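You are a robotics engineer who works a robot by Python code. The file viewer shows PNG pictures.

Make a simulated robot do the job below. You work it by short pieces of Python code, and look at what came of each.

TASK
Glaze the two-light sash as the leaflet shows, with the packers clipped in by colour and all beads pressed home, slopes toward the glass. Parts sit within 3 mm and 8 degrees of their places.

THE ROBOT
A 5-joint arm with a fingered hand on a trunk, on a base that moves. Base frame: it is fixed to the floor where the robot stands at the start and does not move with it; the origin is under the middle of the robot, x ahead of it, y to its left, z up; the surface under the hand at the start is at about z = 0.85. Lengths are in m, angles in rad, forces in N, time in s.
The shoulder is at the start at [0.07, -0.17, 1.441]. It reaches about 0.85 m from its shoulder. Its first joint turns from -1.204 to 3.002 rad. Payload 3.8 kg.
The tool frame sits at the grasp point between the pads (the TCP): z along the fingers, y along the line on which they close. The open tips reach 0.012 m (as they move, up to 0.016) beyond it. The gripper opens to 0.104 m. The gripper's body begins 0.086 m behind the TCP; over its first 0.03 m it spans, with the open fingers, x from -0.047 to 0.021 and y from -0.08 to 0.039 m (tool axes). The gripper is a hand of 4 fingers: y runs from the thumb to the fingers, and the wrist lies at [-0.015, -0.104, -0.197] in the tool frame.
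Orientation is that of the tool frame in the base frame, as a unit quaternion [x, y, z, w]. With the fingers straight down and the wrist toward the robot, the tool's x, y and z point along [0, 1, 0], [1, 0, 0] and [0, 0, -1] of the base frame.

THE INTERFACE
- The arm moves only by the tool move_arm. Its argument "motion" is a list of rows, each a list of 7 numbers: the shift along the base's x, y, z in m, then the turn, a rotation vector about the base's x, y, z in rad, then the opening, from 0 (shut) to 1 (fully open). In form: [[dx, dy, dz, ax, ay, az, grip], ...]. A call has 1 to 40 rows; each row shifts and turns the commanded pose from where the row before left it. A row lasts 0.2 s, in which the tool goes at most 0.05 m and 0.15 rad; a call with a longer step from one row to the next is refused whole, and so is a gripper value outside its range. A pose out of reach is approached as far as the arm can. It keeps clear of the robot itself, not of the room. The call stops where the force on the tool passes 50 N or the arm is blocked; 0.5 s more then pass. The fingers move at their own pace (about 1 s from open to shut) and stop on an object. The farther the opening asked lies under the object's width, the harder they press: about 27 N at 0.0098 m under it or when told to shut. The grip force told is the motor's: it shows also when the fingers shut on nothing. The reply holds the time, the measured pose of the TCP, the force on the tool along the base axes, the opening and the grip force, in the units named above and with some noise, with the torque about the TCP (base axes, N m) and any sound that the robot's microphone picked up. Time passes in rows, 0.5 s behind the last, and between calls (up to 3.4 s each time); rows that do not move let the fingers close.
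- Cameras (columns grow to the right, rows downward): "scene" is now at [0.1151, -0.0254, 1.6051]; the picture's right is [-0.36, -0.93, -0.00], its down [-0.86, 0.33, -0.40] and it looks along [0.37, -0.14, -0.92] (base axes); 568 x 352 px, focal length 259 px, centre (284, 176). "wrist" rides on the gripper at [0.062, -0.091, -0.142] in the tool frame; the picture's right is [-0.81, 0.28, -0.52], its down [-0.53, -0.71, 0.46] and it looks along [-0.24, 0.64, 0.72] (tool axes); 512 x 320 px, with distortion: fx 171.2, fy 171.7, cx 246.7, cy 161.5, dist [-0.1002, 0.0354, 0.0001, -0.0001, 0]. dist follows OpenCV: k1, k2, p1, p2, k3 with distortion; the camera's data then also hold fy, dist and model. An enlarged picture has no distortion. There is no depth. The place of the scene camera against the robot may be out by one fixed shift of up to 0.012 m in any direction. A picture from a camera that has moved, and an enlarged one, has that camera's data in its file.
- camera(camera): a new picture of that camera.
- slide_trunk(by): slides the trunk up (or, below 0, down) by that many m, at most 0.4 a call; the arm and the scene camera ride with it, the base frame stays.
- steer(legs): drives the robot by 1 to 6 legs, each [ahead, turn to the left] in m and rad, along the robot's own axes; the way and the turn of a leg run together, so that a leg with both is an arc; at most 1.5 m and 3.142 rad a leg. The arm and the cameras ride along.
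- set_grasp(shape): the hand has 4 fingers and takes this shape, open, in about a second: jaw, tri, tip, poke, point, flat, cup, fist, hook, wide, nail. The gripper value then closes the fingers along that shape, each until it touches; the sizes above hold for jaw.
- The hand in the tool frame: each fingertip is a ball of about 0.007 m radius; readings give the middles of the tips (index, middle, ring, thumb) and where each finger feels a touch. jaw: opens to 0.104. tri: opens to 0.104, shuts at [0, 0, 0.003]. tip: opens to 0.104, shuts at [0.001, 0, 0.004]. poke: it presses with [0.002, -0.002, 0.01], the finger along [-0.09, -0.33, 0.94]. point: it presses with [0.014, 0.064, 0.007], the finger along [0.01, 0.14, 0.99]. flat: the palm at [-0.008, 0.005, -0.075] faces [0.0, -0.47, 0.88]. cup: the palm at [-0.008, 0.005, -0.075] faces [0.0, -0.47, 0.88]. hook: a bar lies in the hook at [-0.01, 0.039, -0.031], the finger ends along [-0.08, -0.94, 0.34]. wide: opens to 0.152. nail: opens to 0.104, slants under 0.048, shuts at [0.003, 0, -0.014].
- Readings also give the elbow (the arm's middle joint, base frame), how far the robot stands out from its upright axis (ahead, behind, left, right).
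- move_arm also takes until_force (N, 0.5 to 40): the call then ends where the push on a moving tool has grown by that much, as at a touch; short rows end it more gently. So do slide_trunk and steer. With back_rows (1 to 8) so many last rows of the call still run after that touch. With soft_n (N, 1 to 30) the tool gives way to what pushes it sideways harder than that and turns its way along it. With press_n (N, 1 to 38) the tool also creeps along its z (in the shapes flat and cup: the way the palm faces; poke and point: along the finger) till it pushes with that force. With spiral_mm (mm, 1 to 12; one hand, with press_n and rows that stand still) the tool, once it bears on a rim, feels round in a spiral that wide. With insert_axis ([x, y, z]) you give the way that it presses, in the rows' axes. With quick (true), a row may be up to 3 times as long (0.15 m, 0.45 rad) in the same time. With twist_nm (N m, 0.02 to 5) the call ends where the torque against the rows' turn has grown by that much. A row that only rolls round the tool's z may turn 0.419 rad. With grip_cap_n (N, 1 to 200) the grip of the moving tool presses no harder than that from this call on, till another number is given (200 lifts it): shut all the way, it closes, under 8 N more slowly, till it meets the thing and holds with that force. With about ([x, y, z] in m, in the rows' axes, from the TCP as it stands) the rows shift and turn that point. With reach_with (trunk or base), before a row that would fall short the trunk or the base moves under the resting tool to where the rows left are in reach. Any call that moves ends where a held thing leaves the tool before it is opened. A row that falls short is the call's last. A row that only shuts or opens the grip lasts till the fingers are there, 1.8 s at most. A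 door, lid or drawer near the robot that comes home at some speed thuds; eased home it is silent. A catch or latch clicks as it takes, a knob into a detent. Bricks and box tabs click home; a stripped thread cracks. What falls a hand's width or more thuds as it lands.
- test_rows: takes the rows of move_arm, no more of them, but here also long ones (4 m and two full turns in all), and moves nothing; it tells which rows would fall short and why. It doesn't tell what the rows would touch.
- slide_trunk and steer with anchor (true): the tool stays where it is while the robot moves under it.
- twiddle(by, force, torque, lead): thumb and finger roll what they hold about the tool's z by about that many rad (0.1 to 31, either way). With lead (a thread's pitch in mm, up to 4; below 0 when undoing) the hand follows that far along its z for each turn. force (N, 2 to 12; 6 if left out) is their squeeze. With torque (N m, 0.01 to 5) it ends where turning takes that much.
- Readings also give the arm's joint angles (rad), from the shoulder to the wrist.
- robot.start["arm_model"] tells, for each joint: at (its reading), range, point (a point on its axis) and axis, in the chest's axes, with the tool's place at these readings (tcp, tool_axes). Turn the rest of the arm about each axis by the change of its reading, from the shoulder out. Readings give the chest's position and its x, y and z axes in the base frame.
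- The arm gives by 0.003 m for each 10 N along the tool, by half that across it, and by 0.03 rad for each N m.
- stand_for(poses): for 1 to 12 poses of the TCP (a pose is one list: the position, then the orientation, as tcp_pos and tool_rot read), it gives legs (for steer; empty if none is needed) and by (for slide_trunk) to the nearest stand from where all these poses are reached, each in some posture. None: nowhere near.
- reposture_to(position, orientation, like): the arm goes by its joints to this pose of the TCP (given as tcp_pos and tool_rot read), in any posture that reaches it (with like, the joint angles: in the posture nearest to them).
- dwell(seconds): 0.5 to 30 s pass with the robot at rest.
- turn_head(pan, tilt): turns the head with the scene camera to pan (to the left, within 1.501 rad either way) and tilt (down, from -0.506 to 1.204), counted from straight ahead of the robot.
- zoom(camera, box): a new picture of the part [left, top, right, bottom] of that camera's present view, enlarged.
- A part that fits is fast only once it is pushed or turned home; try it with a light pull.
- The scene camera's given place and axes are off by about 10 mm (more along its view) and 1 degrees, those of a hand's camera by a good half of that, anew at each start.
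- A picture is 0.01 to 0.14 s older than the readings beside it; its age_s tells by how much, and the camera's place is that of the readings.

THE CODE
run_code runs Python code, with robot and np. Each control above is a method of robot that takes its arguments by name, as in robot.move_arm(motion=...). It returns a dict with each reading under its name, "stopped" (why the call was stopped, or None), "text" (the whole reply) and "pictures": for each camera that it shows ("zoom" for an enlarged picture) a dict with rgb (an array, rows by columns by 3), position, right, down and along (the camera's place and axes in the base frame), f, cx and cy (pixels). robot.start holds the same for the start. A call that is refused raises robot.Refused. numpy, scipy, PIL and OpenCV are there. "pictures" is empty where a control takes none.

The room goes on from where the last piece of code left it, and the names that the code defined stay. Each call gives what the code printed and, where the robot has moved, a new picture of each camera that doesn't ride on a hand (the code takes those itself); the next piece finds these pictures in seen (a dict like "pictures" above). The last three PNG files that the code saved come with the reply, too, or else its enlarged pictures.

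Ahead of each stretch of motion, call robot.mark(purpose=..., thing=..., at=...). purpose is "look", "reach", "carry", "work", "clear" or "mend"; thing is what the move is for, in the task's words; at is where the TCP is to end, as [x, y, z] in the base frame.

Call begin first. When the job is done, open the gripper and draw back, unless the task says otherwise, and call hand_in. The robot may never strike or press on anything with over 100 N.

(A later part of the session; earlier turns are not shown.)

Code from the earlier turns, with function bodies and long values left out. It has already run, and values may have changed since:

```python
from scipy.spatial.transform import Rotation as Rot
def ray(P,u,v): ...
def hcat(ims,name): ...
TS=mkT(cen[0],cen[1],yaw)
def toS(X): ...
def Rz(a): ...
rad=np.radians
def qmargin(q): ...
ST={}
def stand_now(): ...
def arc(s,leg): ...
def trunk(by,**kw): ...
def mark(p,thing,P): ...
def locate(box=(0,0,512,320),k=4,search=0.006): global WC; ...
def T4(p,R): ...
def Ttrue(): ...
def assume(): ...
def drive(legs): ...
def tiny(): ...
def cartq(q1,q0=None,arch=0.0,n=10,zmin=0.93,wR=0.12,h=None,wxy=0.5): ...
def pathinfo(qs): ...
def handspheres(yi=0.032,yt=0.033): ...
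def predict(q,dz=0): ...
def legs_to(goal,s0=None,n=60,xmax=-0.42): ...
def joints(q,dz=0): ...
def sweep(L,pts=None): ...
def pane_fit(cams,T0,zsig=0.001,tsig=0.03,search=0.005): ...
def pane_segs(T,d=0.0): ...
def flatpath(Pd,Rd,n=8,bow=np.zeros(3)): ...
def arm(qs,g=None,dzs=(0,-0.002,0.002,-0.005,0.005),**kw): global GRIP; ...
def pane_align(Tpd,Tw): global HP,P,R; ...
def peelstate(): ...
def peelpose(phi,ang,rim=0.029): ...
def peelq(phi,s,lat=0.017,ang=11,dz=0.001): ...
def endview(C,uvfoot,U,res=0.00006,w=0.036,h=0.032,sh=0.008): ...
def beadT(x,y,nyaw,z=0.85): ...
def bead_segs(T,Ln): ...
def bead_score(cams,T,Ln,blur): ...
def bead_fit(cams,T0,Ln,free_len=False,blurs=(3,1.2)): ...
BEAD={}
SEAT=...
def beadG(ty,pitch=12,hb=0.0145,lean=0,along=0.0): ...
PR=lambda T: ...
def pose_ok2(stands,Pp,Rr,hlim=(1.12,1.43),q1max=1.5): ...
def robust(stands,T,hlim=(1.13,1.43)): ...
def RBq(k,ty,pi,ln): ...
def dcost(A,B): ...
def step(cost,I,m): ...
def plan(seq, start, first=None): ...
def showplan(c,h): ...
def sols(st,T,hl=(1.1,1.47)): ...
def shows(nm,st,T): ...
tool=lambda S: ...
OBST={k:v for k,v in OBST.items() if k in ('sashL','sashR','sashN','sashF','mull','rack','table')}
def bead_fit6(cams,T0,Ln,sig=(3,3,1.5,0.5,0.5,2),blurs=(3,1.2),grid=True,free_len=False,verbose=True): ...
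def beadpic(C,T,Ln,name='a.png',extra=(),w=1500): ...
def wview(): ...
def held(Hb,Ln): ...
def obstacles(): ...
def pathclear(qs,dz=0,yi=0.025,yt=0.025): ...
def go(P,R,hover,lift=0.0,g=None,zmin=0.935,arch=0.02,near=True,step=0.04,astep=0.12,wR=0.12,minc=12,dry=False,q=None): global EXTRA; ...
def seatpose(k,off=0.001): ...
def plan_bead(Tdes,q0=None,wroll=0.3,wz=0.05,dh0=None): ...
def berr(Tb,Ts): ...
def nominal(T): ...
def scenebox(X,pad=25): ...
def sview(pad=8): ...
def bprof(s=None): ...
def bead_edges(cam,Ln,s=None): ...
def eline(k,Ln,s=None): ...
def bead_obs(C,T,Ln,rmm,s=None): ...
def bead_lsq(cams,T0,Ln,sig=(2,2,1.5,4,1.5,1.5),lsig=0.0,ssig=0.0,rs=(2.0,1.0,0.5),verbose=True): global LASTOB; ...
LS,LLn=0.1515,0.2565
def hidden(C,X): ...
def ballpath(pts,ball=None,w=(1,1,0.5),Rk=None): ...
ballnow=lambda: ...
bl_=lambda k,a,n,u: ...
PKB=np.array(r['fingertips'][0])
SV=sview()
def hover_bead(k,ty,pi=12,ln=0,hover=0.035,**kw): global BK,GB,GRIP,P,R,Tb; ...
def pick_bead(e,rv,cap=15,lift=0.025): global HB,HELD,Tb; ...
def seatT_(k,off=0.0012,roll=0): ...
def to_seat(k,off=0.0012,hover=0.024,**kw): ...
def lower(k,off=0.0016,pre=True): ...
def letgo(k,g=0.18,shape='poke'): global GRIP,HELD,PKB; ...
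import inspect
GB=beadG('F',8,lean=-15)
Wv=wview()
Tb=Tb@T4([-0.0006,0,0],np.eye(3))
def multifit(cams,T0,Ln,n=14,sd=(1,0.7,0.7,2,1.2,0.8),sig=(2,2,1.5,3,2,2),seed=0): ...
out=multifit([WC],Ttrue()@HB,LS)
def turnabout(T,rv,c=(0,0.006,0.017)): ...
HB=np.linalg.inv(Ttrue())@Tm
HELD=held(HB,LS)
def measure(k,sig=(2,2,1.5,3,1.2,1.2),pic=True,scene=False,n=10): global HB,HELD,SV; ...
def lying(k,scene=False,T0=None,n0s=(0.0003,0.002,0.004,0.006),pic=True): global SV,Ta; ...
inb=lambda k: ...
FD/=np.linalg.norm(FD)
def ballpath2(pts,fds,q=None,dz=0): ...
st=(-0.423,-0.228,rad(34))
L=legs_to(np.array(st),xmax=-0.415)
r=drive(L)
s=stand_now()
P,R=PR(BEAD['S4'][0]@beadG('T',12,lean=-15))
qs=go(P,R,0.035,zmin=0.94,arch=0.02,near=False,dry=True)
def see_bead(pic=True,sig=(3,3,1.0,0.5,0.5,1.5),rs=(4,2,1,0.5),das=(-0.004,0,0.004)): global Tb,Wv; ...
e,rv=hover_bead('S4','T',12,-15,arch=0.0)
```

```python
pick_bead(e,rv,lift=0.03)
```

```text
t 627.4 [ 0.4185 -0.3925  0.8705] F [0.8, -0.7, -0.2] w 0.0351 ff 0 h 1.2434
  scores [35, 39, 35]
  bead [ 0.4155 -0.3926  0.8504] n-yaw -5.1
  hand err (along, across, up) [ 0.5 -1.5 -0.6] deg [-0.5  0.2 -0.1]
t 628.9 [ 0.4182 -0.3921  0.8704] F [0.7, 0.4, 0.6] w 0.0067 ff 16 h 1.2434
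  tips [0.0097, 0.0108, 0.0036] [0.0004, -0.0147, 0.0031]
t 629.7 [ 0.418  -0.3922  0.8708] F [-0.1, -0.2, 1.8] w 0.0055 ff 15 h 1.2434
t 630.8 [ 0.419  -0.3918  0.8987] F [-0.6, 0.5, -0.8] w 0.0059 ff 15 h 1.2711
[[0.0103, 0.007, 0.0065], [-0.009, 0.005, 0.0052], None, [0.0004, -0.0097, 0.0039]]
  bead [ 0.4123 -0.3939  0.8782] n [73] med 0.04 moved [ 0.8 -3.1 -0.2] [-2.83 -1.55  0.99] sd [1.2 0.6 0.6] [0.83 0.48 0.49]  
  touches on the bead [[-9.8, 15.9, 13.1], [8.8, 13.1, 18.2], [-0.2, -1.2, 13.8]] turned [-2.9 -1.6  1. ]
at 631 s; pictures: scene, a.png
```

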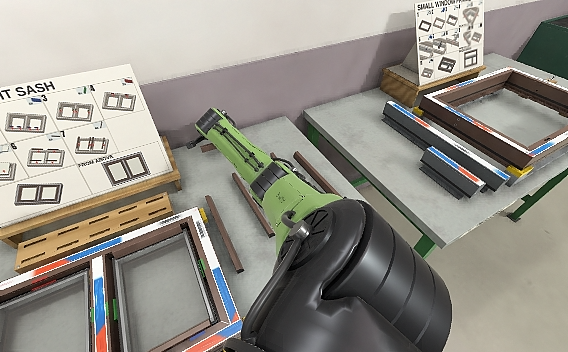

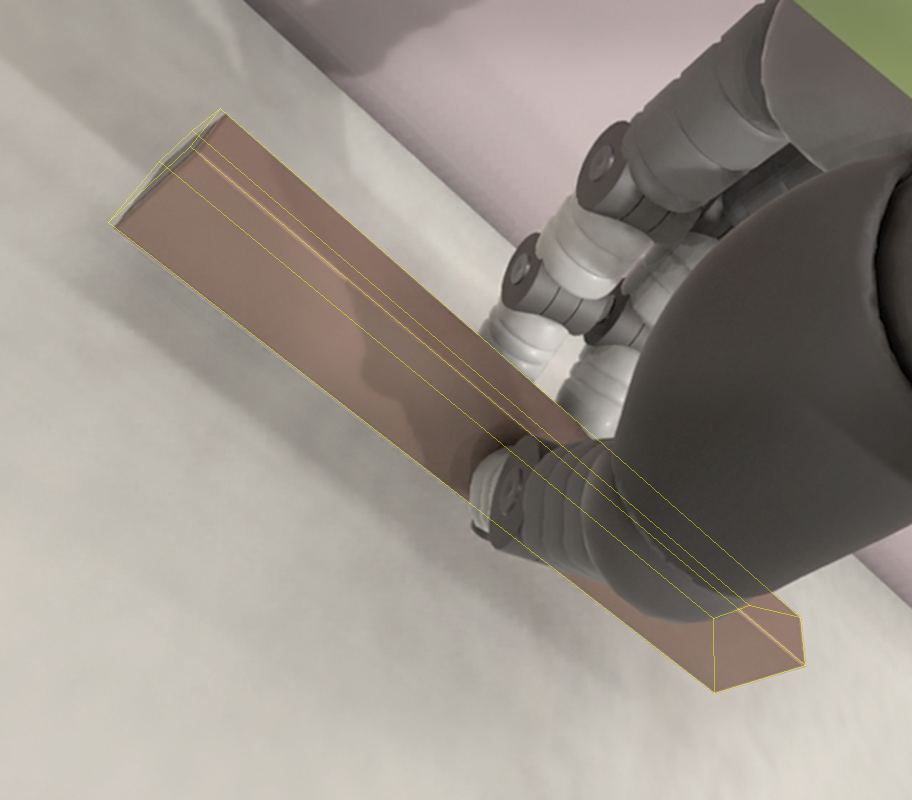

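```python
k='FL'; assume(); s=stand_now(); T=seatT_(k,0.0012)
for a in (82,84,86,88): shows('  FL %d'%a,(s[0],s[1],rad(a)),T)
def drive_clear(L,q,dz=0,n=8,yi=0.025,yt=0.025):
    O=obstacles(); S,nm=handspheres(yi,yt); S=np.r_[S,np.c_[HELD,np.zeros(len(HELD))]]; nm=nm+['held']*len(HELD); worst={}
    p,Rr=predict(q,dz); J=joints(q,dz); X0=np.r_[p+S[:,:3]@Rr.T,np.linspace(J[2],J[3],6),np.linspace(J[1],J[2],4)]; rr=np.r_[S[:,3],np.full(6,0.055),np.full(4,0.075)]; nn=nm+['forearm']*6+['upper']*4
    s=stand_now(); loc=(X0-[s[0],s[1],0])@Rz(s[2])
    for lg in L:
        for f in np.linspace(0,1,n+1):
            u=arc(s,(lg[0]*f,lg[1]*f)); X=loc@Rz(u[2]).T+[u[0],u[1],0]
            for k,(lo,hi) in O.items():
                d=np.linalg.norm(np.maximum(np.maximum(np.array(lo)-X,X-np.array(hi)),0),axis=1)-rr; j=d.argmin()
                if d[j]<0.04 and (k not in worst or d[j]*1000<worst[k][0]): worst[k]=(round(float(d[j])*1000,1),nn[j],np.round(X[j],2).tolist())
        s=u
    return worst
a=84; h1,q1=max(sols((s[0],s[1],rad(a)),T),key=lambda u:qmargin(u[1])); print(h1,q1,ST['cp'][2])
print(drive_clear([(0,rad(a)-s[2])],q1,0)); print(np.round(joints(q1,0),3),predict(q1)[0])
EXTRA=HELD[[0,1,-2,-1]]; qs=cartq(q1,arch=0.03,zmin=0.93,n=14); EXTRA=np.zeros((0,3)); print(pathinfo(qs),pathclear(qs))
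for q in qs: p_,R_=predict(q); print(np.round(p_,3),np.round(R_[:,2],2),np.round(q,2),np.round((p_+HELD@R_.T)[:,2].min(),3))
tiny()
```

```text
  FL 82 ['h 1.127 m 0.32 s 3.7 [-0.83  2.01  1.    1.64  0.59]']
  FL 84 ['h 1.159 m 0.26 s 2.8 [-0.89  1.95  0.98  1.61  0.54]']
  FL 86 ['h 1.182 m 0.22 s 2.3 [-0.93  1.91  0.96  1.59  0.5 ]']
  FL 88 ['h 1.200 m 0.19 s 2.1 [-0.96  1.86  0.94  1.59  0.47]']
1.1585548580574117 [-0.8883  1.9541  0.9823  1.6081  0.5356] 1.2711
{'board': (-20.0, 'forearm', [0.33, -0.16, 1.2])}
[[-0.306 -0.271  1.271]
 [-0.267 -0.329  1.271]
 [ 0.006 -0.525  1.328]
 [ 0.258 -0.558  1.201]
 [ 0.238 -0.52   1.167]] [ 0.1845 -0.4272  1.0358]
rows 25, lowest 0.879, highest TCP 1.037, most tilt 39 deg {}
[ 0.432 -0.419  0.908] [ 0.29 -0.23 -0.93] [ 0.57  0.7   0.95 -0.8   0.48] 0.885
[ 0.439 -0.442  0.92 ] [ 0.4  -0.19 -0.89] [ 0.48  0.77  0.99 -0.67  0.62] 0.893
[ 0.437 -0.46   0.932] [ 0.51 -0.14 -0.85] [ 0.37  0.84  1.05 -0.54  0.75] 0.901
[ 0.424 -0.47   0.943] [ 0.58 -0.08 -0.81] [ 0.22  0.92  1.14 -0.42  0.9 ] 0.91
[ 0.404 -0.472  0.952] [ 0.62  0.   -0.79] [ 0.05  1.03  1.22 -0.26  1.04] 0.92
[ 0.378 -0.467  0.961] [ 0.62  0.09 -0.78] [-0.14  1.17  1.25 -0.01  1.09] 0.935
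[ 0.347 -0.457  0.967] [ 0.57  0.17 -0.8 ] [-0.3   1.31  1.25  0.27  1.08] 0.943
[ 0.315 -0.446  0.974] [ 0.48  0.24 -0.85] [-0.44  1.45  1.22  0.52  1.09] 0.95
[ 0.286 -0.436  0.984] [ 0.35  0.26 -0.9 ] [-0.56  1.59  1.2   0.73  1.11] 0.964
[ 0.26  -0.429  0.996] [ 0.24  0.26 -0.94] [-0.65  1.7   1.16  0.94  1.07] 0.974
[ 0.238 -0.424  1.009] [ 0.17  0.27 -0.95] [-0.7   1.78  1.12  1.13  0.97] 0.986
[ 0.218 -0.423  1.019] [ 0.13  0.29 -0.95] [-0.75  1.84  1.08  1.3   0.83] 0.998
[ 0.2   -0.425  1.028] [ 0.08  0.32 -0.95] [-0.82  1.89  1.03  1.46  0.68] 1.008
[ 0.184 -0.427  1.036] [ 0.02  0.34 -0.94] [-0.89  1.95  0.98  1.61  0.54] 1.016
at 631 s; pictures: a.png
```

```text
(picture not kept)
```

```python
C=robot.zoom(camera='scene',box=[60,50,260,250])['pictures']['zoom']
from PIL import Image
Image.fromarray(np.asarray(C['rgb']).astype(np.uint8)).save('a.png'); print(np.asarray(C['rgb']).shape); CB=C
```

```text
(352, 568, 3)
at 631 s; pictures: a.png
```

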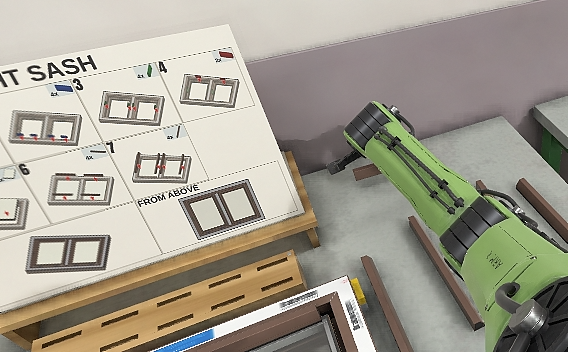

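```python
O_=toS(CB['position']); dd=lambda u,v:TS[:3,:3].T@ray(CB,u,v)
for zb in (0.88,0.9,0.92):
    d=dd(305,212); Xb=O_+d*(zb-O_[2])/d[2]
    print('bottom',np.round(Xb,3))
    d=dd(229,24); print('  top',np.round(O_+d*(Xb[1]-O_[1])/d[1],3))
# shelf's foot on the bench
d=dd(318,247); print('foot',np.round(O_+d*(0.85-O_[2])/d[2],3)); d=dd(316,214); print(np.round(O_,3))
for q in qs: J=joints(q); print(np.round(np.hypot(J[:,0]-s[0],J[:,1]-s[1]),3)[2:],round(float(np.hypot(*(predict(q)[0][:2]-s[:2]))),3),np.round(J[3],2))
tiny()
```

```text
bottom [ 0.399 -0.224  0.88 ]
  top [ 0.623 -0.224  1.14 ]
bottom [ 0.376 -0.225  0.9  ]
  top [ 0.592 -0.225  1.152]
bottom [ 0.352 -0.226  0.92 ]
  top [ 0.561 -0.226  1.163]
foot [ 0.333 -0.223  0.85 ]
[-0.292 -0.248  1.466]
[0.454 0.71  0.755] 0.873 [ 0.27 -0.38  1.06]
[0.456 0.705 0.754] 0.885 [ 0.26 -0.41  1.06]
[0.458 0.697 0.748] 0.887 [ 0.25 -0.44  1.05]
[0.462 0.686 0.737] 0.878 [ 0.22 -0.46  1.04]
[0.473 0.676 0.724] 0.86 [ 0.2  -0.49  1.04]
[0.488 0.676 0.716] 0.833 [ 0.18 -0.53  1.05]
[0.503 0.686 0.714] 0.8 [ 0.18 -0.56  1.07]
[0.512 0.699 0.714] 0.766 [ 0.18 -0.58  1.1 ]
[0.518 0.713 0.716] 0.736 [ 0.2  -0.58  1.13]
[0.52  0.725 0.718] 0.709 [ 0.21 -0.58  1.15]
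[0.52  0.734 0.719] 0.686 [ 0.23 -0.58  1.17]
[0.52  0.741 0.718] 0.667 [ 0.24 -0.57  1.18]
[0.519 0.748 0.719] 0.651 [ 0.25 -0.57  1.19]
[0.519 0.755 0.72 ] 0.636 [ 0.26 -0.56  1.2 ]
at 631 s; pictures: a.png
```

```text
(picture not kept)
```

```python
OBST['board']=([0.37,-0.23,0.85],[0.6,0.23,0.95]); OBST['board2']=([0.40,-0.23,0.95],[0.6,0.23,1.05]); OBST['board3']=([0.47,-0.23,1.05],[0.62,0.23,1.18])
a=85; h1,q1=max(sols((s[0],s[1],rad(a)),T),key=lambda u:qmargin(u[1])); L=[(0,rad(a)-s[2])]; print(h1,drive_clear(L,q1,0))
EXTRA=HELD[[0,1,-2,-1]]; qs=cartq(q1,arch=0.04,zmin=0.94,n=14,wR=0.16); EXTRA=np.zeros((0,3)); print(pathinfo(qs),pathclear(qs))
mark('carry','short bead',T[:3,3]); r=arm(qs,step=0.035,astep=0.11); print(r['touch'])
r=drive(L); print(r['touch']); e=measure(k); qd=plan_bead(seatpose(k,0.0012),wroll=0.5,wz=0.02); print(np.round(qd[0],2),np.round(ST['q'],2))
```

```text
1.1708867877443985 {}
rows 24, lowest 0.879, highest TCP 1.025, most tilt 50 deg {}
t 637.0 [ 0.1795 -0.436   1.026 ] F [-0.2, 0.4, -0.1] w 0.0059 ff 15 h 1.2711
[[0.0089, 0.0049, 0.0046], [-0.0091, 0.005, 0.0054], None, [-0.0001, -0.0094, 0.0047]]
t 639.9 [0.1122 0.119  1.0253] F [-0.5, -0.3, 0.4] w 0.0061 ff 15 h 1.2711
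  stand -0.420 -0.227 86.0
[[0.0092, 0.0054, 0.0051], [-0.0071, 0.0036, 0.005], None, [-0.0004, -0.0087, 0.0035]]
true TCP [0.113  0.119  1.0249] n 153 med 0.09, fix mm [ 0.4  0.3 -1.5] mrad [ 0.9 -1.7 -1.6] sd [0.2 0.3 0.3]
  scores [39, 38, 38, 36, 35]
  bead vs seat: along 13.3, off wall 6.8, up 101.0 mm; roll -3.0 pitch -0.64 yaw 2.06
  plan: err mm [-0.  0.] deg [-0.2 -0.  -0. ] dh -0.1102 s 2.7
[-0.88  1.89  0.94  1.67  0.56] [-0.91  1.93  0.97  1.6   0.52]
at 640 s; pictures: scene, a.png
```

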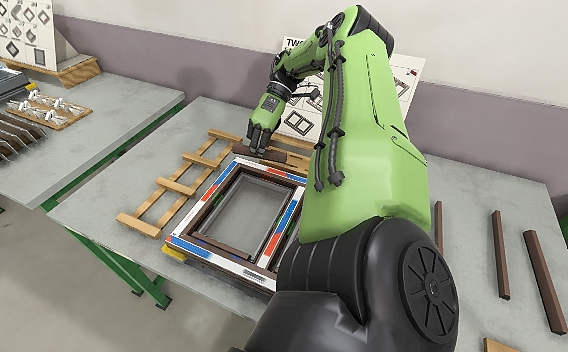

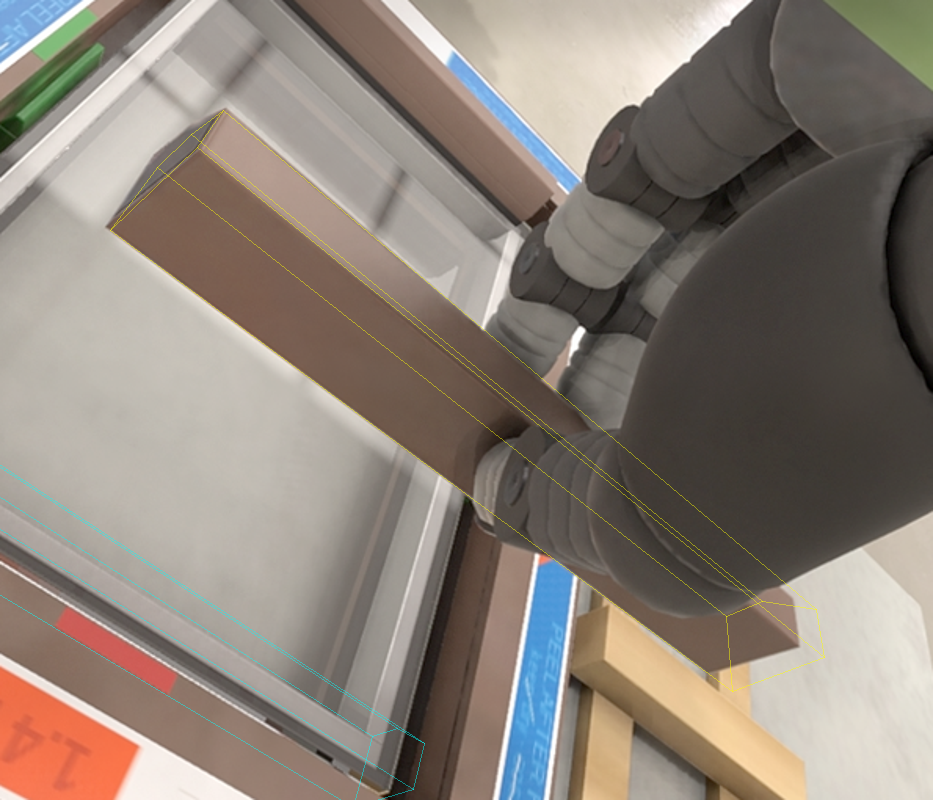

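```python
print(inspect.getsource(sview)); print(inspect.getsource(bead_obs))
SV=sview(); out=multifit([WC,SV],Ttrue()@HB,LS,n=24,sd=(1.5,1,1,2,4,2),sig=(3,3,3,4,5,3))
for s_,T in out[:6]: print('%.1f'%s_,end=''); berr(T,SEAT[k])
hcat([beadpic(SV,out[0][1],LS,None,w=800),beadpic(WC,out[0][1],LS,None,w=900)],'a.png')
```

```text
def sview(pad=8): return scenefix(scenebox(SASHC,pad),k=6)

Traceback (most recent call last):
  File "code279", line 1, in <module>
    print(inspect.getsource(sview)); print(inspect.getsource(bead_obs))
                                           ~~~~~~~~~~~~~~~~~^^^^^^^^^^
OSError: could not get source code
at 640 s; pictures: none, as the robot has not moved
```

```python
SV=sview(pad=25); out=multifit([WC,SV],Ttrue()@HB,LS,n=24,sd=(1.5,1,1,2,4,2),sig=(3,3,3,4,5,3))
for s_,T in out[:6]: print('%.1f'%s_,end=''); berr(T,SEAT[k])
hcat([beadpic(SV,out[0][1],LS,None,w=800),beadpic(WC,out[0][1],LS,None,w=900)],'a.png')
```

```text
scene fix n 219 med 0.03, fix mm [ 0.2  2.  -0.4] mrad [ 0.3 -0.5 -0.5] sd [0.8 1.1 1.1]
94.0  bead vs seat: along 12.2, off wall 7.8, up 99.8 mm; roll -1.2 pitch 2.38 yaw 4.75
93.9  bead vs seat: along 12.2, off wall 7.8, up 99.8 mm; roll -1.2 pitch 2.38 yaw 4.75
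93.9  bead vs seat: along 12.2, off wall 7.8, up 99.8 mm; roll -1.1 pitch 2.39 yaw 4.75
93.8  bead vs seat: along 12.2, off wall 7.8, up 99.8 mm; roll -1.1 pitch 2.38 yaw 4.74
93.6  bead vs seat: along 12.2, off wall 7.8, up 99.8 mm; roll -1.1 pitch 2.38 yaw 4.74
93.5  bead vs seat: along 12.2, off wall 7.8, up 99.8 mm; roll -1.1 pitch 2.38 yaw 4.74
at 640 s; pictures: a.png
```

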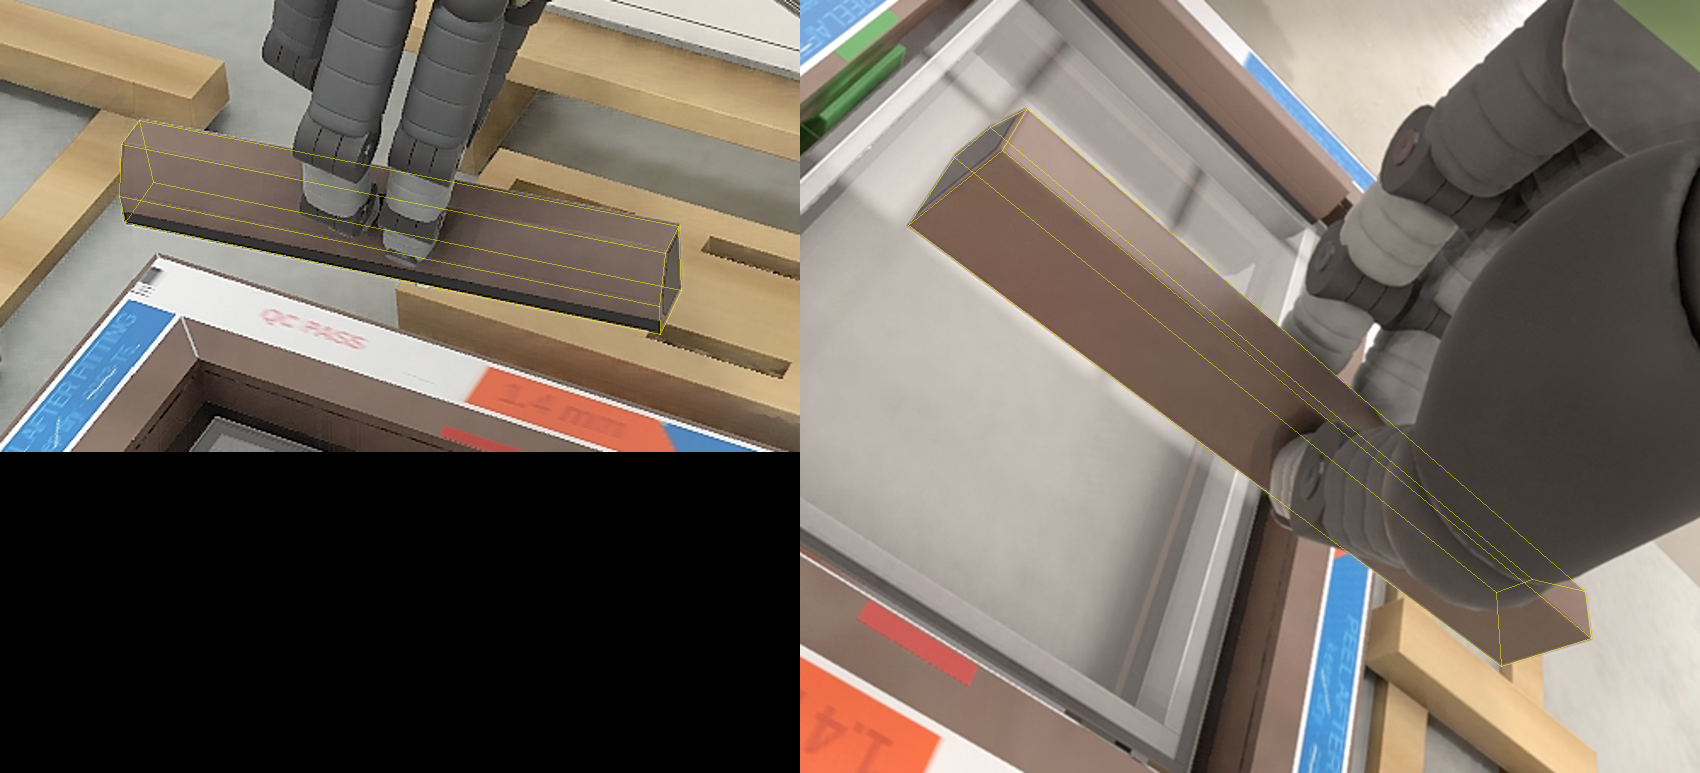

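```python
HB=np.linalg.inv(Ttrue())@out[0][1]; HELD=held(HB,LS)
q,dh=plan_bead(seatpose(k,0.0012),wroll=0.5,wz=0.05); print(np.round(q,2),ST['cp'][2]+dh,qmargin(q)); print(pathclear([q],dh+0.02))
arm([q],step=0.008); assume(); e=berr(Ttrue()@HB,SEAT[k]); trunk(-e[2]+0.022)
e=measure(k,scene=True)
```

```text
plan: err mm [ 0. -0.] deg [1.1 0.  0. ] dh -0.0879 s 2.2
[-0.87  1.84  0.98  1.58  0.52] 1.1832139524081997 0.27908349702314195
{'sashL': (16.6, 'held', '0/2'), 'sashF': (6.7, 'held', '2/2'), 'panes': (19.8, 'held', '2/2'), 'mull': (19.7, 'held', '2/2')}
t 641.0 [0.1174 0.1066 1.0145] F [0.2, -1.0, -0.1] w 0.0062 ff 15 h 1.2710
  bead vs seat: along 1.8, off wall 2.1, up 87.5 mm; roll 1.0 pitch 0.35 yaw 0.05
t 642.4 [0.1184 0.1058 0.9478] F [-0.5, 0.5, -0.4] w 0.0056 ff 15 h 1.2073
true TCP [0.1197 0.1072 0.9483] n 105 med 0.04, fix mm [ 1.2 -0.2 -0.4] mrad [-0.2 -0.2 -1.8] sd [0.2 0.2 0.3]
scene fix n 186 med 0.03, fix mm [ 0.4  2.  -0.3] mrad [ 0.3 -0.4 -0.5] sd [0.7 0.9 1. ]
  scores [41, 40, 40, 39, 38]
  bead vs seat: along -0.3, off wall 0.6, up 24.0 mm; roll 2.7 pitch 0.75 yaw -1.47
at 642 s; pictures: scene, a.png
```

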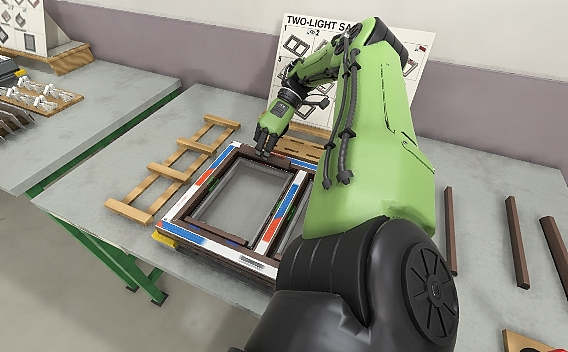

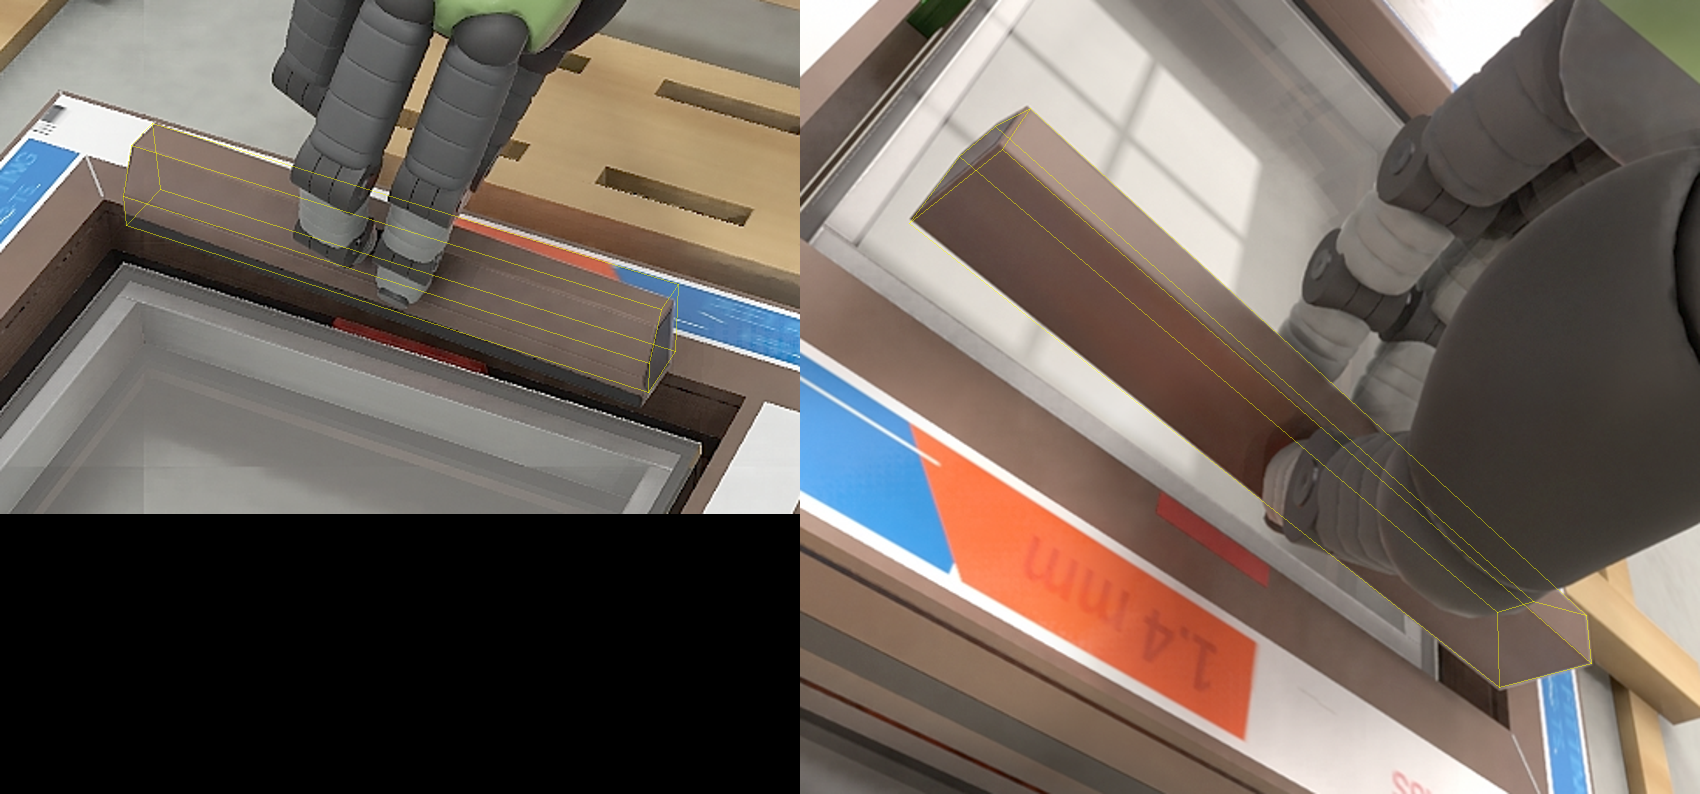

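```python
out=multifit([WC,SV],Ttrue()@HB,LS,n=24,sd=(1.5,1,1,2,2.5,2),sig=(3,3,3,4,5,3))
for s_,T in out[:5]: print('%.1f'%s_,end=''); berr(T,SEAT[k])
hcat([beadpic(SV,out[0][1],LS,None,w=800),beadpic(WC,out[0][1],LS,None,w=900)],'a.png')
```

```text
59.9  bead vs seat: along -0.3, off wall 1.8, up 23.0 mm; roll 1.5 pitch -0.25 yaw -2.69
59.0  bead vs seat: along -0.3, off wall 1.8, up 23.0 mm; roll 1.6 pitch -0.26 yaw -2.70
47.9  bead vs seat: along -1.1, off wall 0.5, up 24.2 mm; roll 3.0 pitch 0.44 yaw -1.78
46.8  bead vs seat: along -1.1, off wall 0.5, up 24.2 mm; roll 3.1 pitch 0.42 yaw -1.80
46.6  bead vs seat: along -1.0, off wall 0.5, up 24.2 mm; roll 2.9 pitch 0.47 yaw -1.78
at 642 s; pictures: a.png
```

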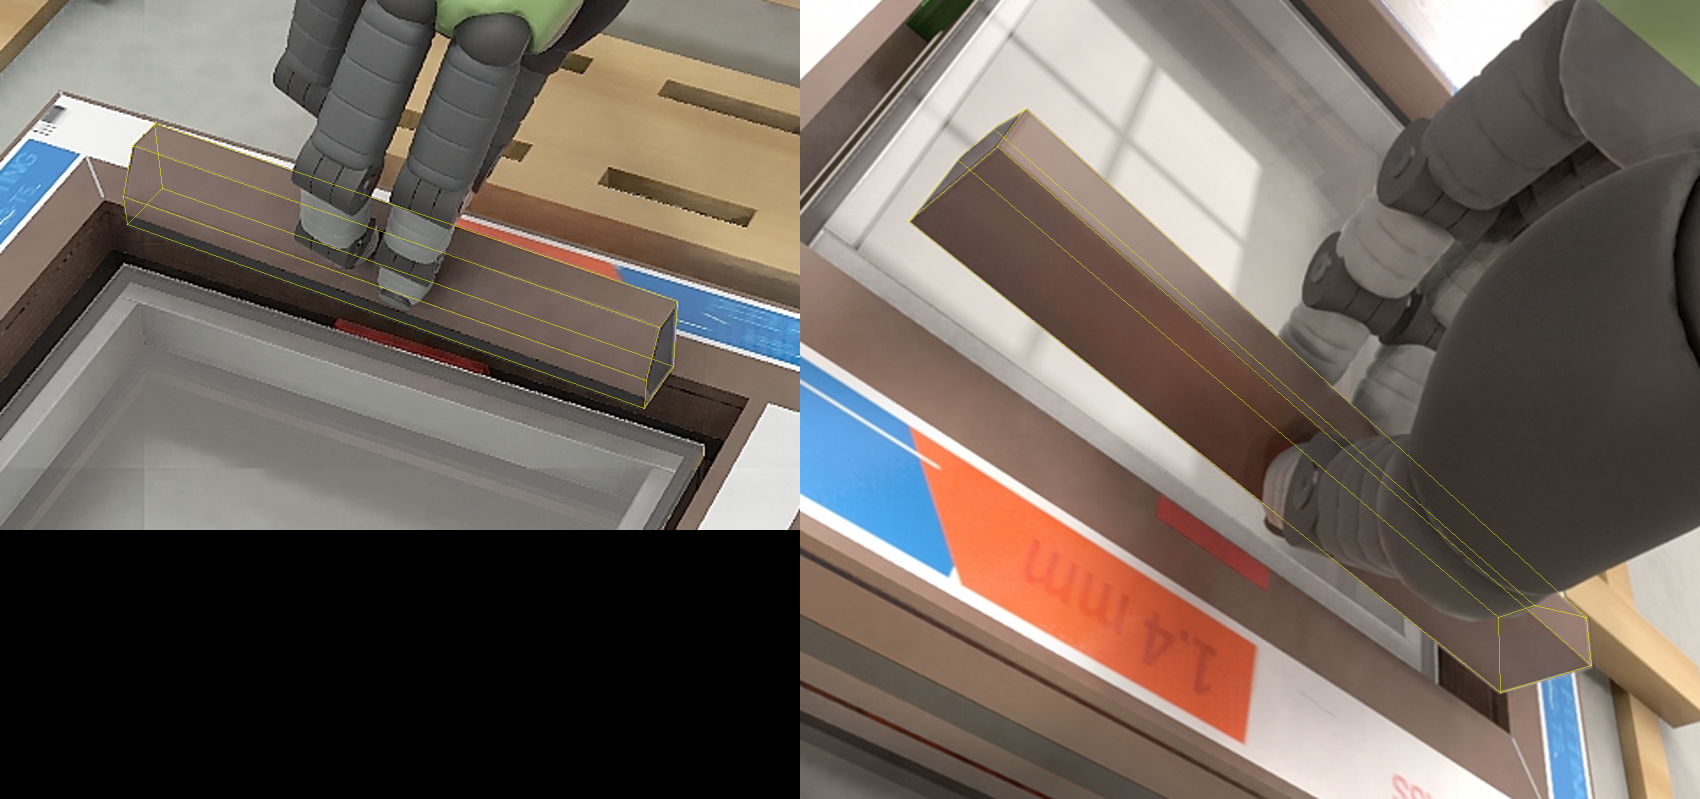

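```python
HBa=np.linalg.inv(Ttrue())@out[0][1]; HB=np.linalg.inv(Ttrue())@turnabout(out[0][1],[0,0,1.2]); HELD=held(HB,LS)
e=lower(k,off=0.003); HB=HBa
def measure(k,sig=(2,2,2,3,2.5,2),pic=True,scene=False,n=16,sd=(1,0.8,0.8,2,1.2,1.2)):
    global HB,SV,HELD
    Ln=LS if k[0] in 'NF' else LLn
    locate((0,0,512,320)); cams=[WC]
    if scene: SV=sview(pad=15); cams.append(SV)
    out=multifit(cams,Ttrue()@HB,Ln,n=n,sig=sig,sd=sd); print('  scores',[round(o[0]) for o in out[:5]]); Tb2=out[0][1]; HB=np.linalg.inv(Ttrue())@Tb2; HELD=held(HB,Ln); e=berr(Tb2,SEAT[k])
    if pic:
        if scene: hcat([beadpic(SV,Tb2,Ln,None,w=800),beadpic(WC,Tb2,Ln,None,w=900)],'a.png')
        else: beadpic(WC,Tb2,Ln,extra=bead_segs(SEAT[k],Ln))
    return e
e=measure(k,scene=True)
```

```text
plan: err mm [ 0. -0.] deg [1. 0. 0.] dh -0.0229 s 2.2
t 643.2 [0.1174 0.1054 0.9477] F [0.0, -0.3, -0.3] w 0.0048 ff 16 h 1.2032
  bead vs seat: along -0.7, off wall 2.7, up 22.0 mm; roll 1.6 pitch -0.23 yaw -0.02
t 644.9 [0.1169 0.1072 0.9345] F [0.0, -0.3, 0.4] w 0.0048 ff 16 h 1.1931 the force on the tool changed by as much as was asked; the c
  bead vs seat: along -0.3, off wall 3.6, up 7.4 mm; roll 1.3 pitch -0.19 yaw -0.04
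true TCP [0.1179 0.1077 0.9341] n 103 med 0.04, fix mm [1.3 0.5 1. ] mrad [-0.1 -0.1 -2.1] sd [0.3 0.2 0.2]
scene fix n 211 med 0.03, fix mm [ 0.5  2.  -0.1] mrad [ 0.2 -0.2 -0.4] sd [0.7 0.9 1. ]
  scores [61, 61, 61, 60, 60]
  bead vs seat: along 1.2, off wall 4.1, up 8.6 mm; roll 0.8 pitch -1.04 yaw -0.78
at 645 s; pictures: scene, a.png
```

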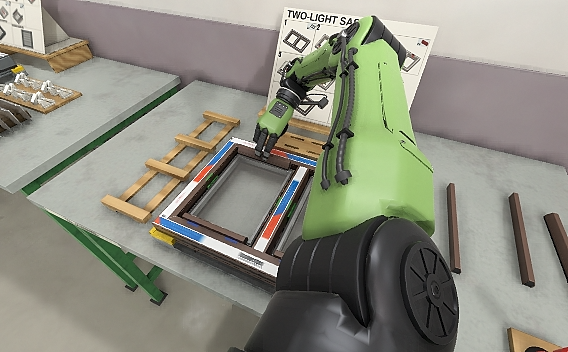

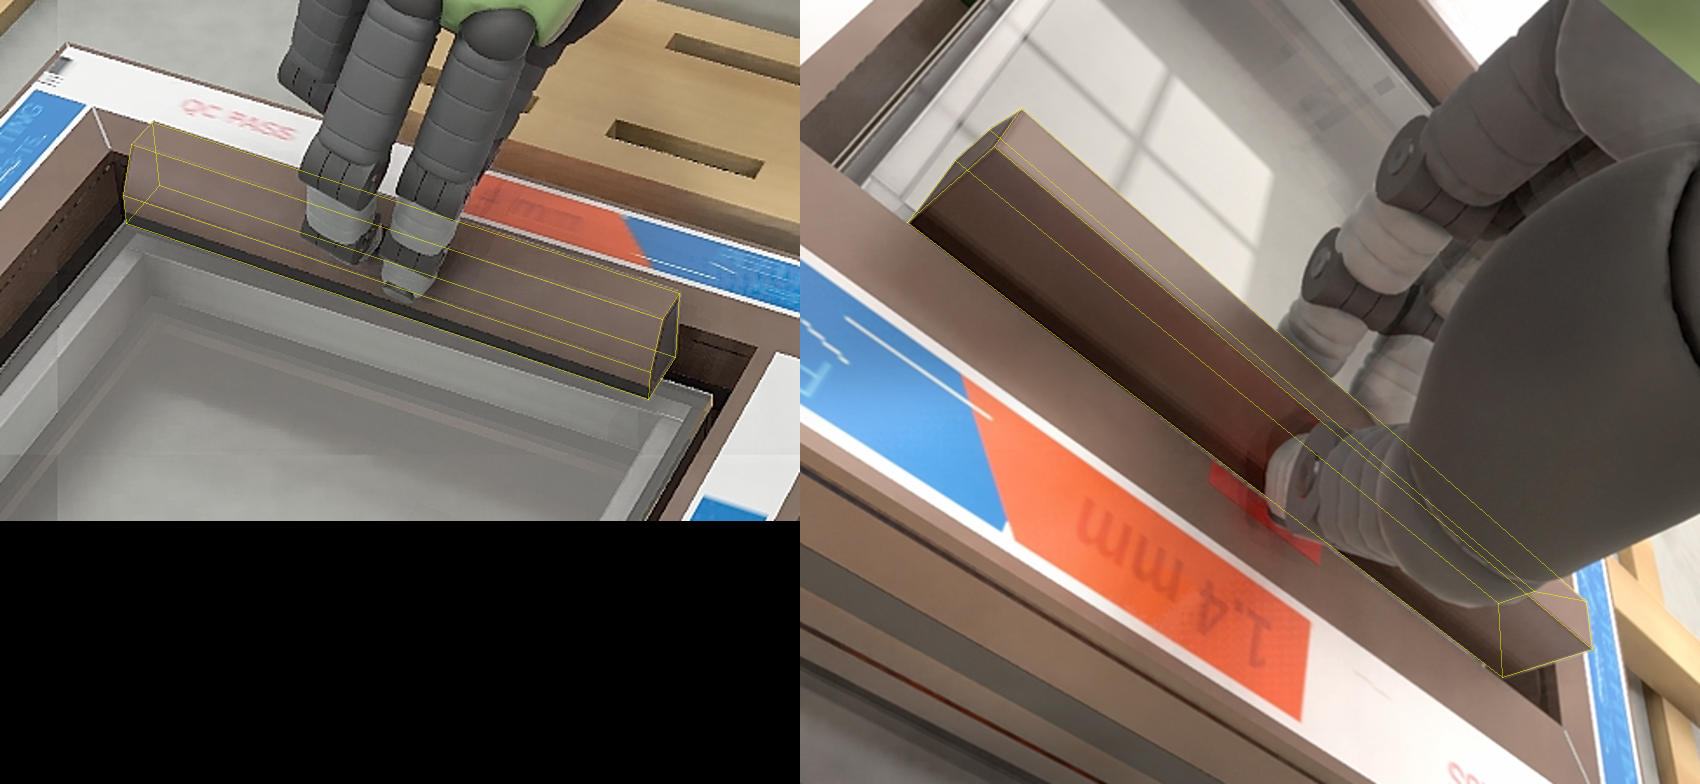

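```python
mark('work','short bead',ST['pt']); e=letgo('FL'); e=lying(k,scene=True,n0s=(0.001,0.003,0.005,0.007,0.009)); print(inb(k), np.round(SEAT[k][:3,:3].T@ST['Rt']@FD,2))
```

```text
t 647.0 [0.1182 0.1061 0.9358] F [0.0, 1.3, 2.8] w 0.0191 ff 0 h 1.1921
  tips [0.0088, 0.017, 0.0046] [0.0002, -0.0181, 0.0028]
t 648.0 [0.1167 0.105  0.9539] F [0.2, -0.3, 0.2] w 0.0170 ff 0 h 1.2121
t 649.6 [0.1161 0.1056 0.9547] F [0.5, -0.1, 0.3] w 0.0000 ff 0 h 1.2121
true TCP [0.1179 0.1067 0.9537] n 110 med 0.04, fix mm [ 1.6  0.4 -1.6] mrad [ 0.7 -0.9 -2.5] sd [0.2 0.2 0.2]
  scores [6, 6, 41, 41, 41, 41, 41, 41]
  bead vs seat: along 1.2, off wall 4.7, up 0.4 mm; roll -0.6 pitch 0.02 yaw -0.54
true TCP [0.1179 0.1067 0.9537] n 111 med 0.04, fix mm [ 1.6  0.4 -1.6] mrad [ 0.7 -0.8 -2.6] sd [0.2 0.2 0.2]
scene fix n 209 med 0.03, fix mm [ 0.2  2.  -0.3] mrad [ 0.3 -0.5 -0.7] sd [0.7 0.9 1. ]
  scores [65, 69, 76, 76, 77, 77, 76, 77, 20, 60]
  bead vs seat: along 1.0, off wall 5.3, up 0.0 mm; roll 0.2 pitch -0.08 yaw -0.57
[-3.7 12.4 45.6] [ 0.34 -0.07 -0.94]
at 650 s; pictures: scene, a.png
```

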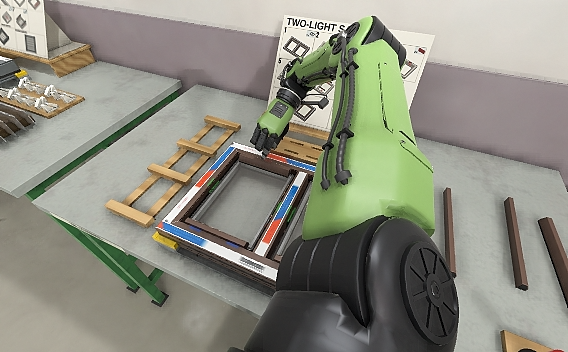

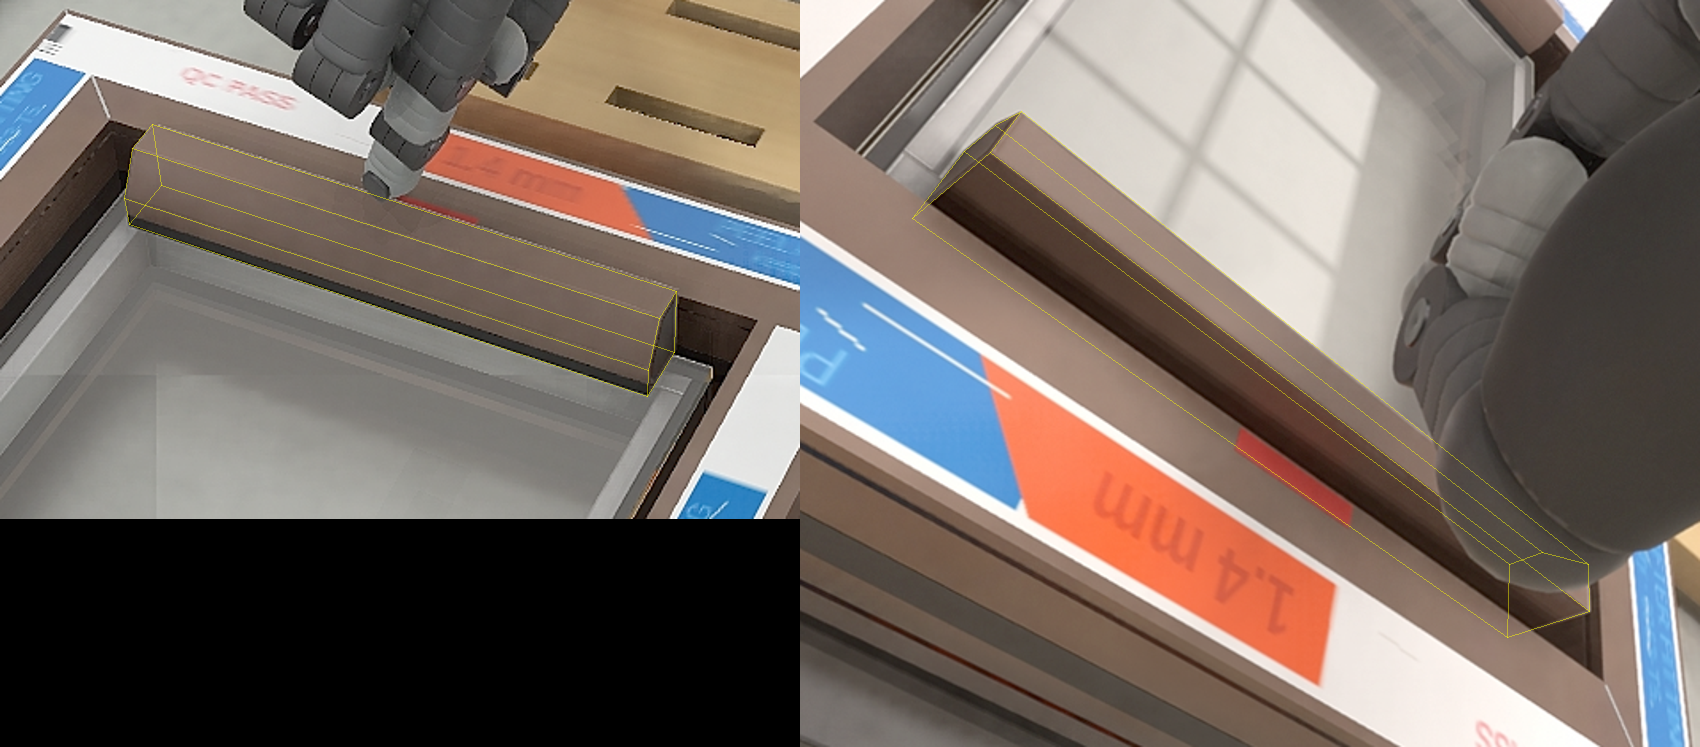

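```python
mark('work','short bead',bl_(k,-0.002,0.020,0.011)-ST['Rt']@PKB)
qs=ballpath([bl_(k,-0.002,0.026,0.039),bl_(k,0.001,0.037,0.027),bl_(k,0.002,0.036,0.014)]); r=arm(qs,step=0.012)
locate((0,0,512,320)); b=inb(k); print(b); a0=b[0]/1000
r=arm(ballpath([bl_(k,a0-0.001,0.030,0.0115),bl_(k,a0-0.003,0.0205,0.011)]),step=0.004,until_force=6); print(r['touch'])
e=lying(k,scene=True,n0s=(0,0.0007,0.002)); print(inb(k))
```

```text
turn at the end [ 0.2 -0.7 -1.2] [-0.9   1.84  1.11  1.43  0.5 ]
t 651.0 [0.0927 0.1118 0.9238] F [-0.2, 0.9, 0.1] w 0.0000 ff 0 h 1.2107
true TCP [0.0942 0.113  0.9232] n 109 med 0.03, fix mm [1.4 0.2 0.2] mrad [ 0.6  0.4 -0.6] sd [0.2 0.1 0.2]
[ 2.6 36.2 15.1]
  turn at the end [ 0.3 -1.3 -2.3] [-0.9   1.82  1.08  1.42  0.5 ]
t 652.7 [0.1081 0.1077 0.9193] F [-0.4, 0.1, 0.1] w 0.0000 ff 0 h 1.2151
[[0.0012, -0.003, 0.0024], None, None, None]
true TCP [0.1089 0.1089 0.9184] n 102 med 0.05, fix mm [ 0.4  0.5 -1.6] mrad [-0.3 -1.  -1.8] sd [0.3 0.2 0.2]
scene fix n 200 med 0.03, fix mm [ 0.3  2.  -0.3] mrad [ 0.3 -0.5 -0.5] sd [0.7 0.9 1. ]
  scores [68, 68, 68, 68, 68, 44]
  bead vs seat: along -0.1, off wall -0.1, up -0.0 mm; roll 0.9 pitch 0.00 yaw -0.06
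[-1.3 21.4 10.2]
at 653 s; pictures: scene, a.png
```

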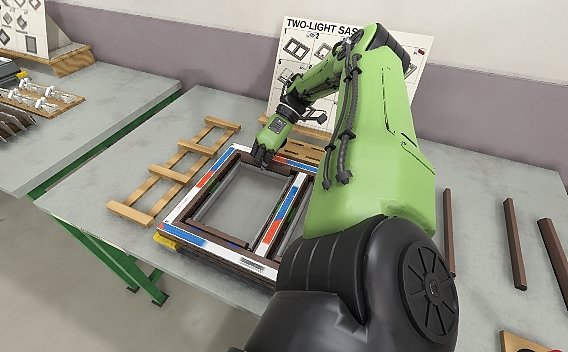

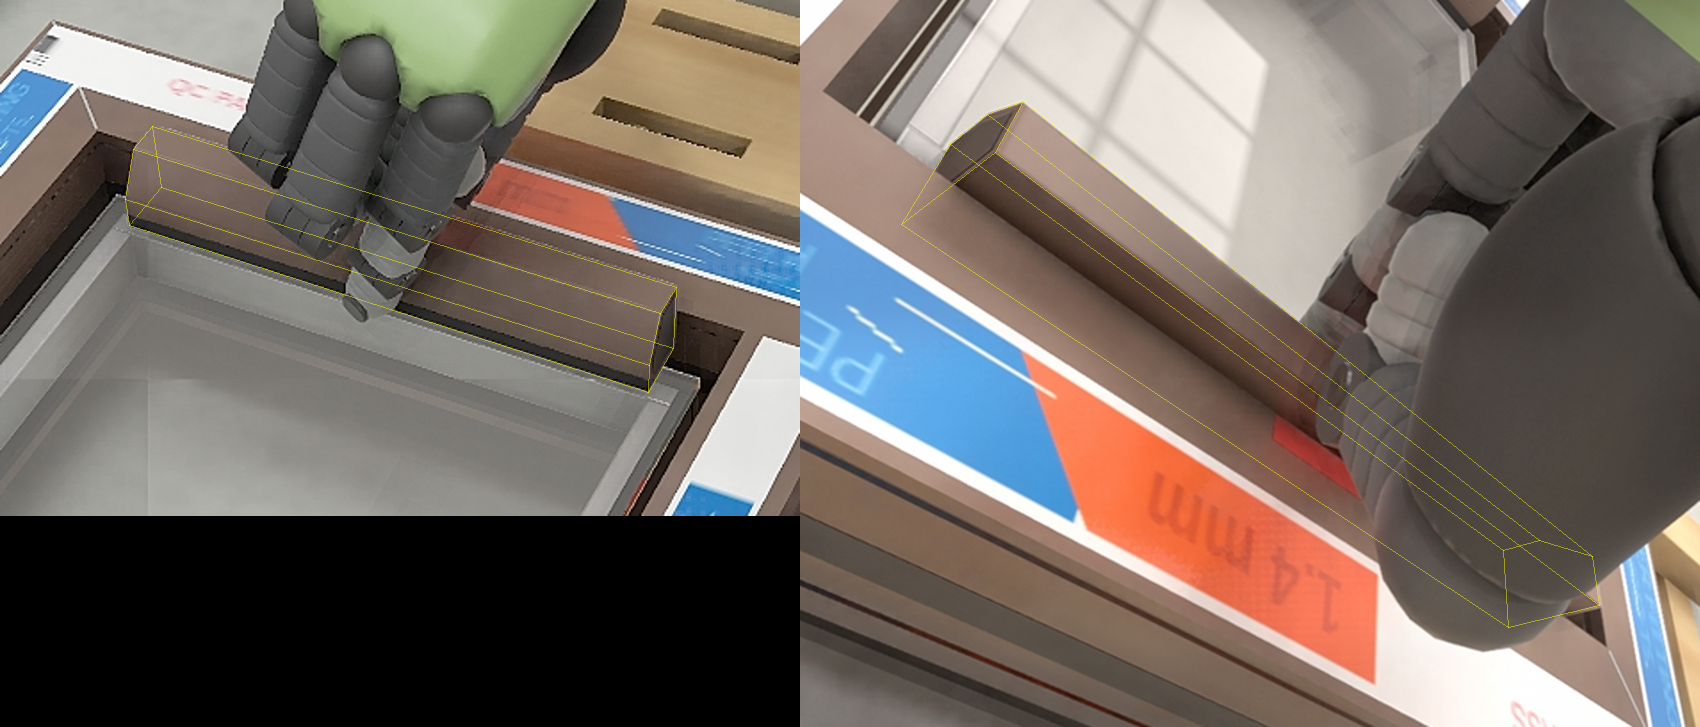

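```python
mark('work','short bead',bl_(k,0,0.006,0.027)-ST['Rt']@PKB)
r=arm(ballpath([bl_(k,-0.001,0.026,0.022),bl_(k,0,0.020,0.035),bl_(k,0,0.0055,0.037)]),step=0.012)
locate((0,0,512,320)); b=inb(k); print(b)
if 2.5<b[1]<8.5:
    r=trunk(-0.02,until_force=20); print(r.get('heard'),r['touch']); e=lying(k,scene=True,n0s=(0,0.0007)); print(inb(k))
else: tiny()
```

```text
turn at the end [-0.1  0.3  0.6] [-0.89  1.84  0.99  1.51  0.52]
t 654.3 [0.124  0.1085 0.9453] F [-0.5, -0.4, 0.5] w 0.0000 ff 0 h 1.2112
true TCP [0.1259 0.1098 0.9447] n 105 med 0.09, fix mm [-0.3 -0.1  0. ] mrad [0.1 0.  1.3] sd [0.3 0.2 0.3]
[-0.5  4.4 36.5]
t 656.2 [0.1263 0.1101 0.9374] F [0.7, -0.9, 2.9] w 0.0000 ff 0 h 1.1996 the force on the tool changed by as much as was asked; the c snap
snap [[0.0055, 0.0053, 0.0109], None, None, None]
true TCP [0.1275 0.1105 0.9373] n 91 med 0.03, fix mm [ 0.7  0.3 -0. ] mrad [-0.4  1.1 -0.2] sd [0.3 0.2 0.3]
scene fix n 209 med 0.03, fix mm [ 0.6  2.2 -1.9] mrad [ 0.1 -0.1 -0.6] sd [0.7 0.9 1.1]
  scores [74, 74, 74, 74]
  bead vs seat: along -0.1, off wall 0.1, up 0.4 mm; roll 0.8 pitch 0.12 yaw -0.19
[ 0.3  2.9 29.1]
at 656 s; pictures: scene, a.png
```

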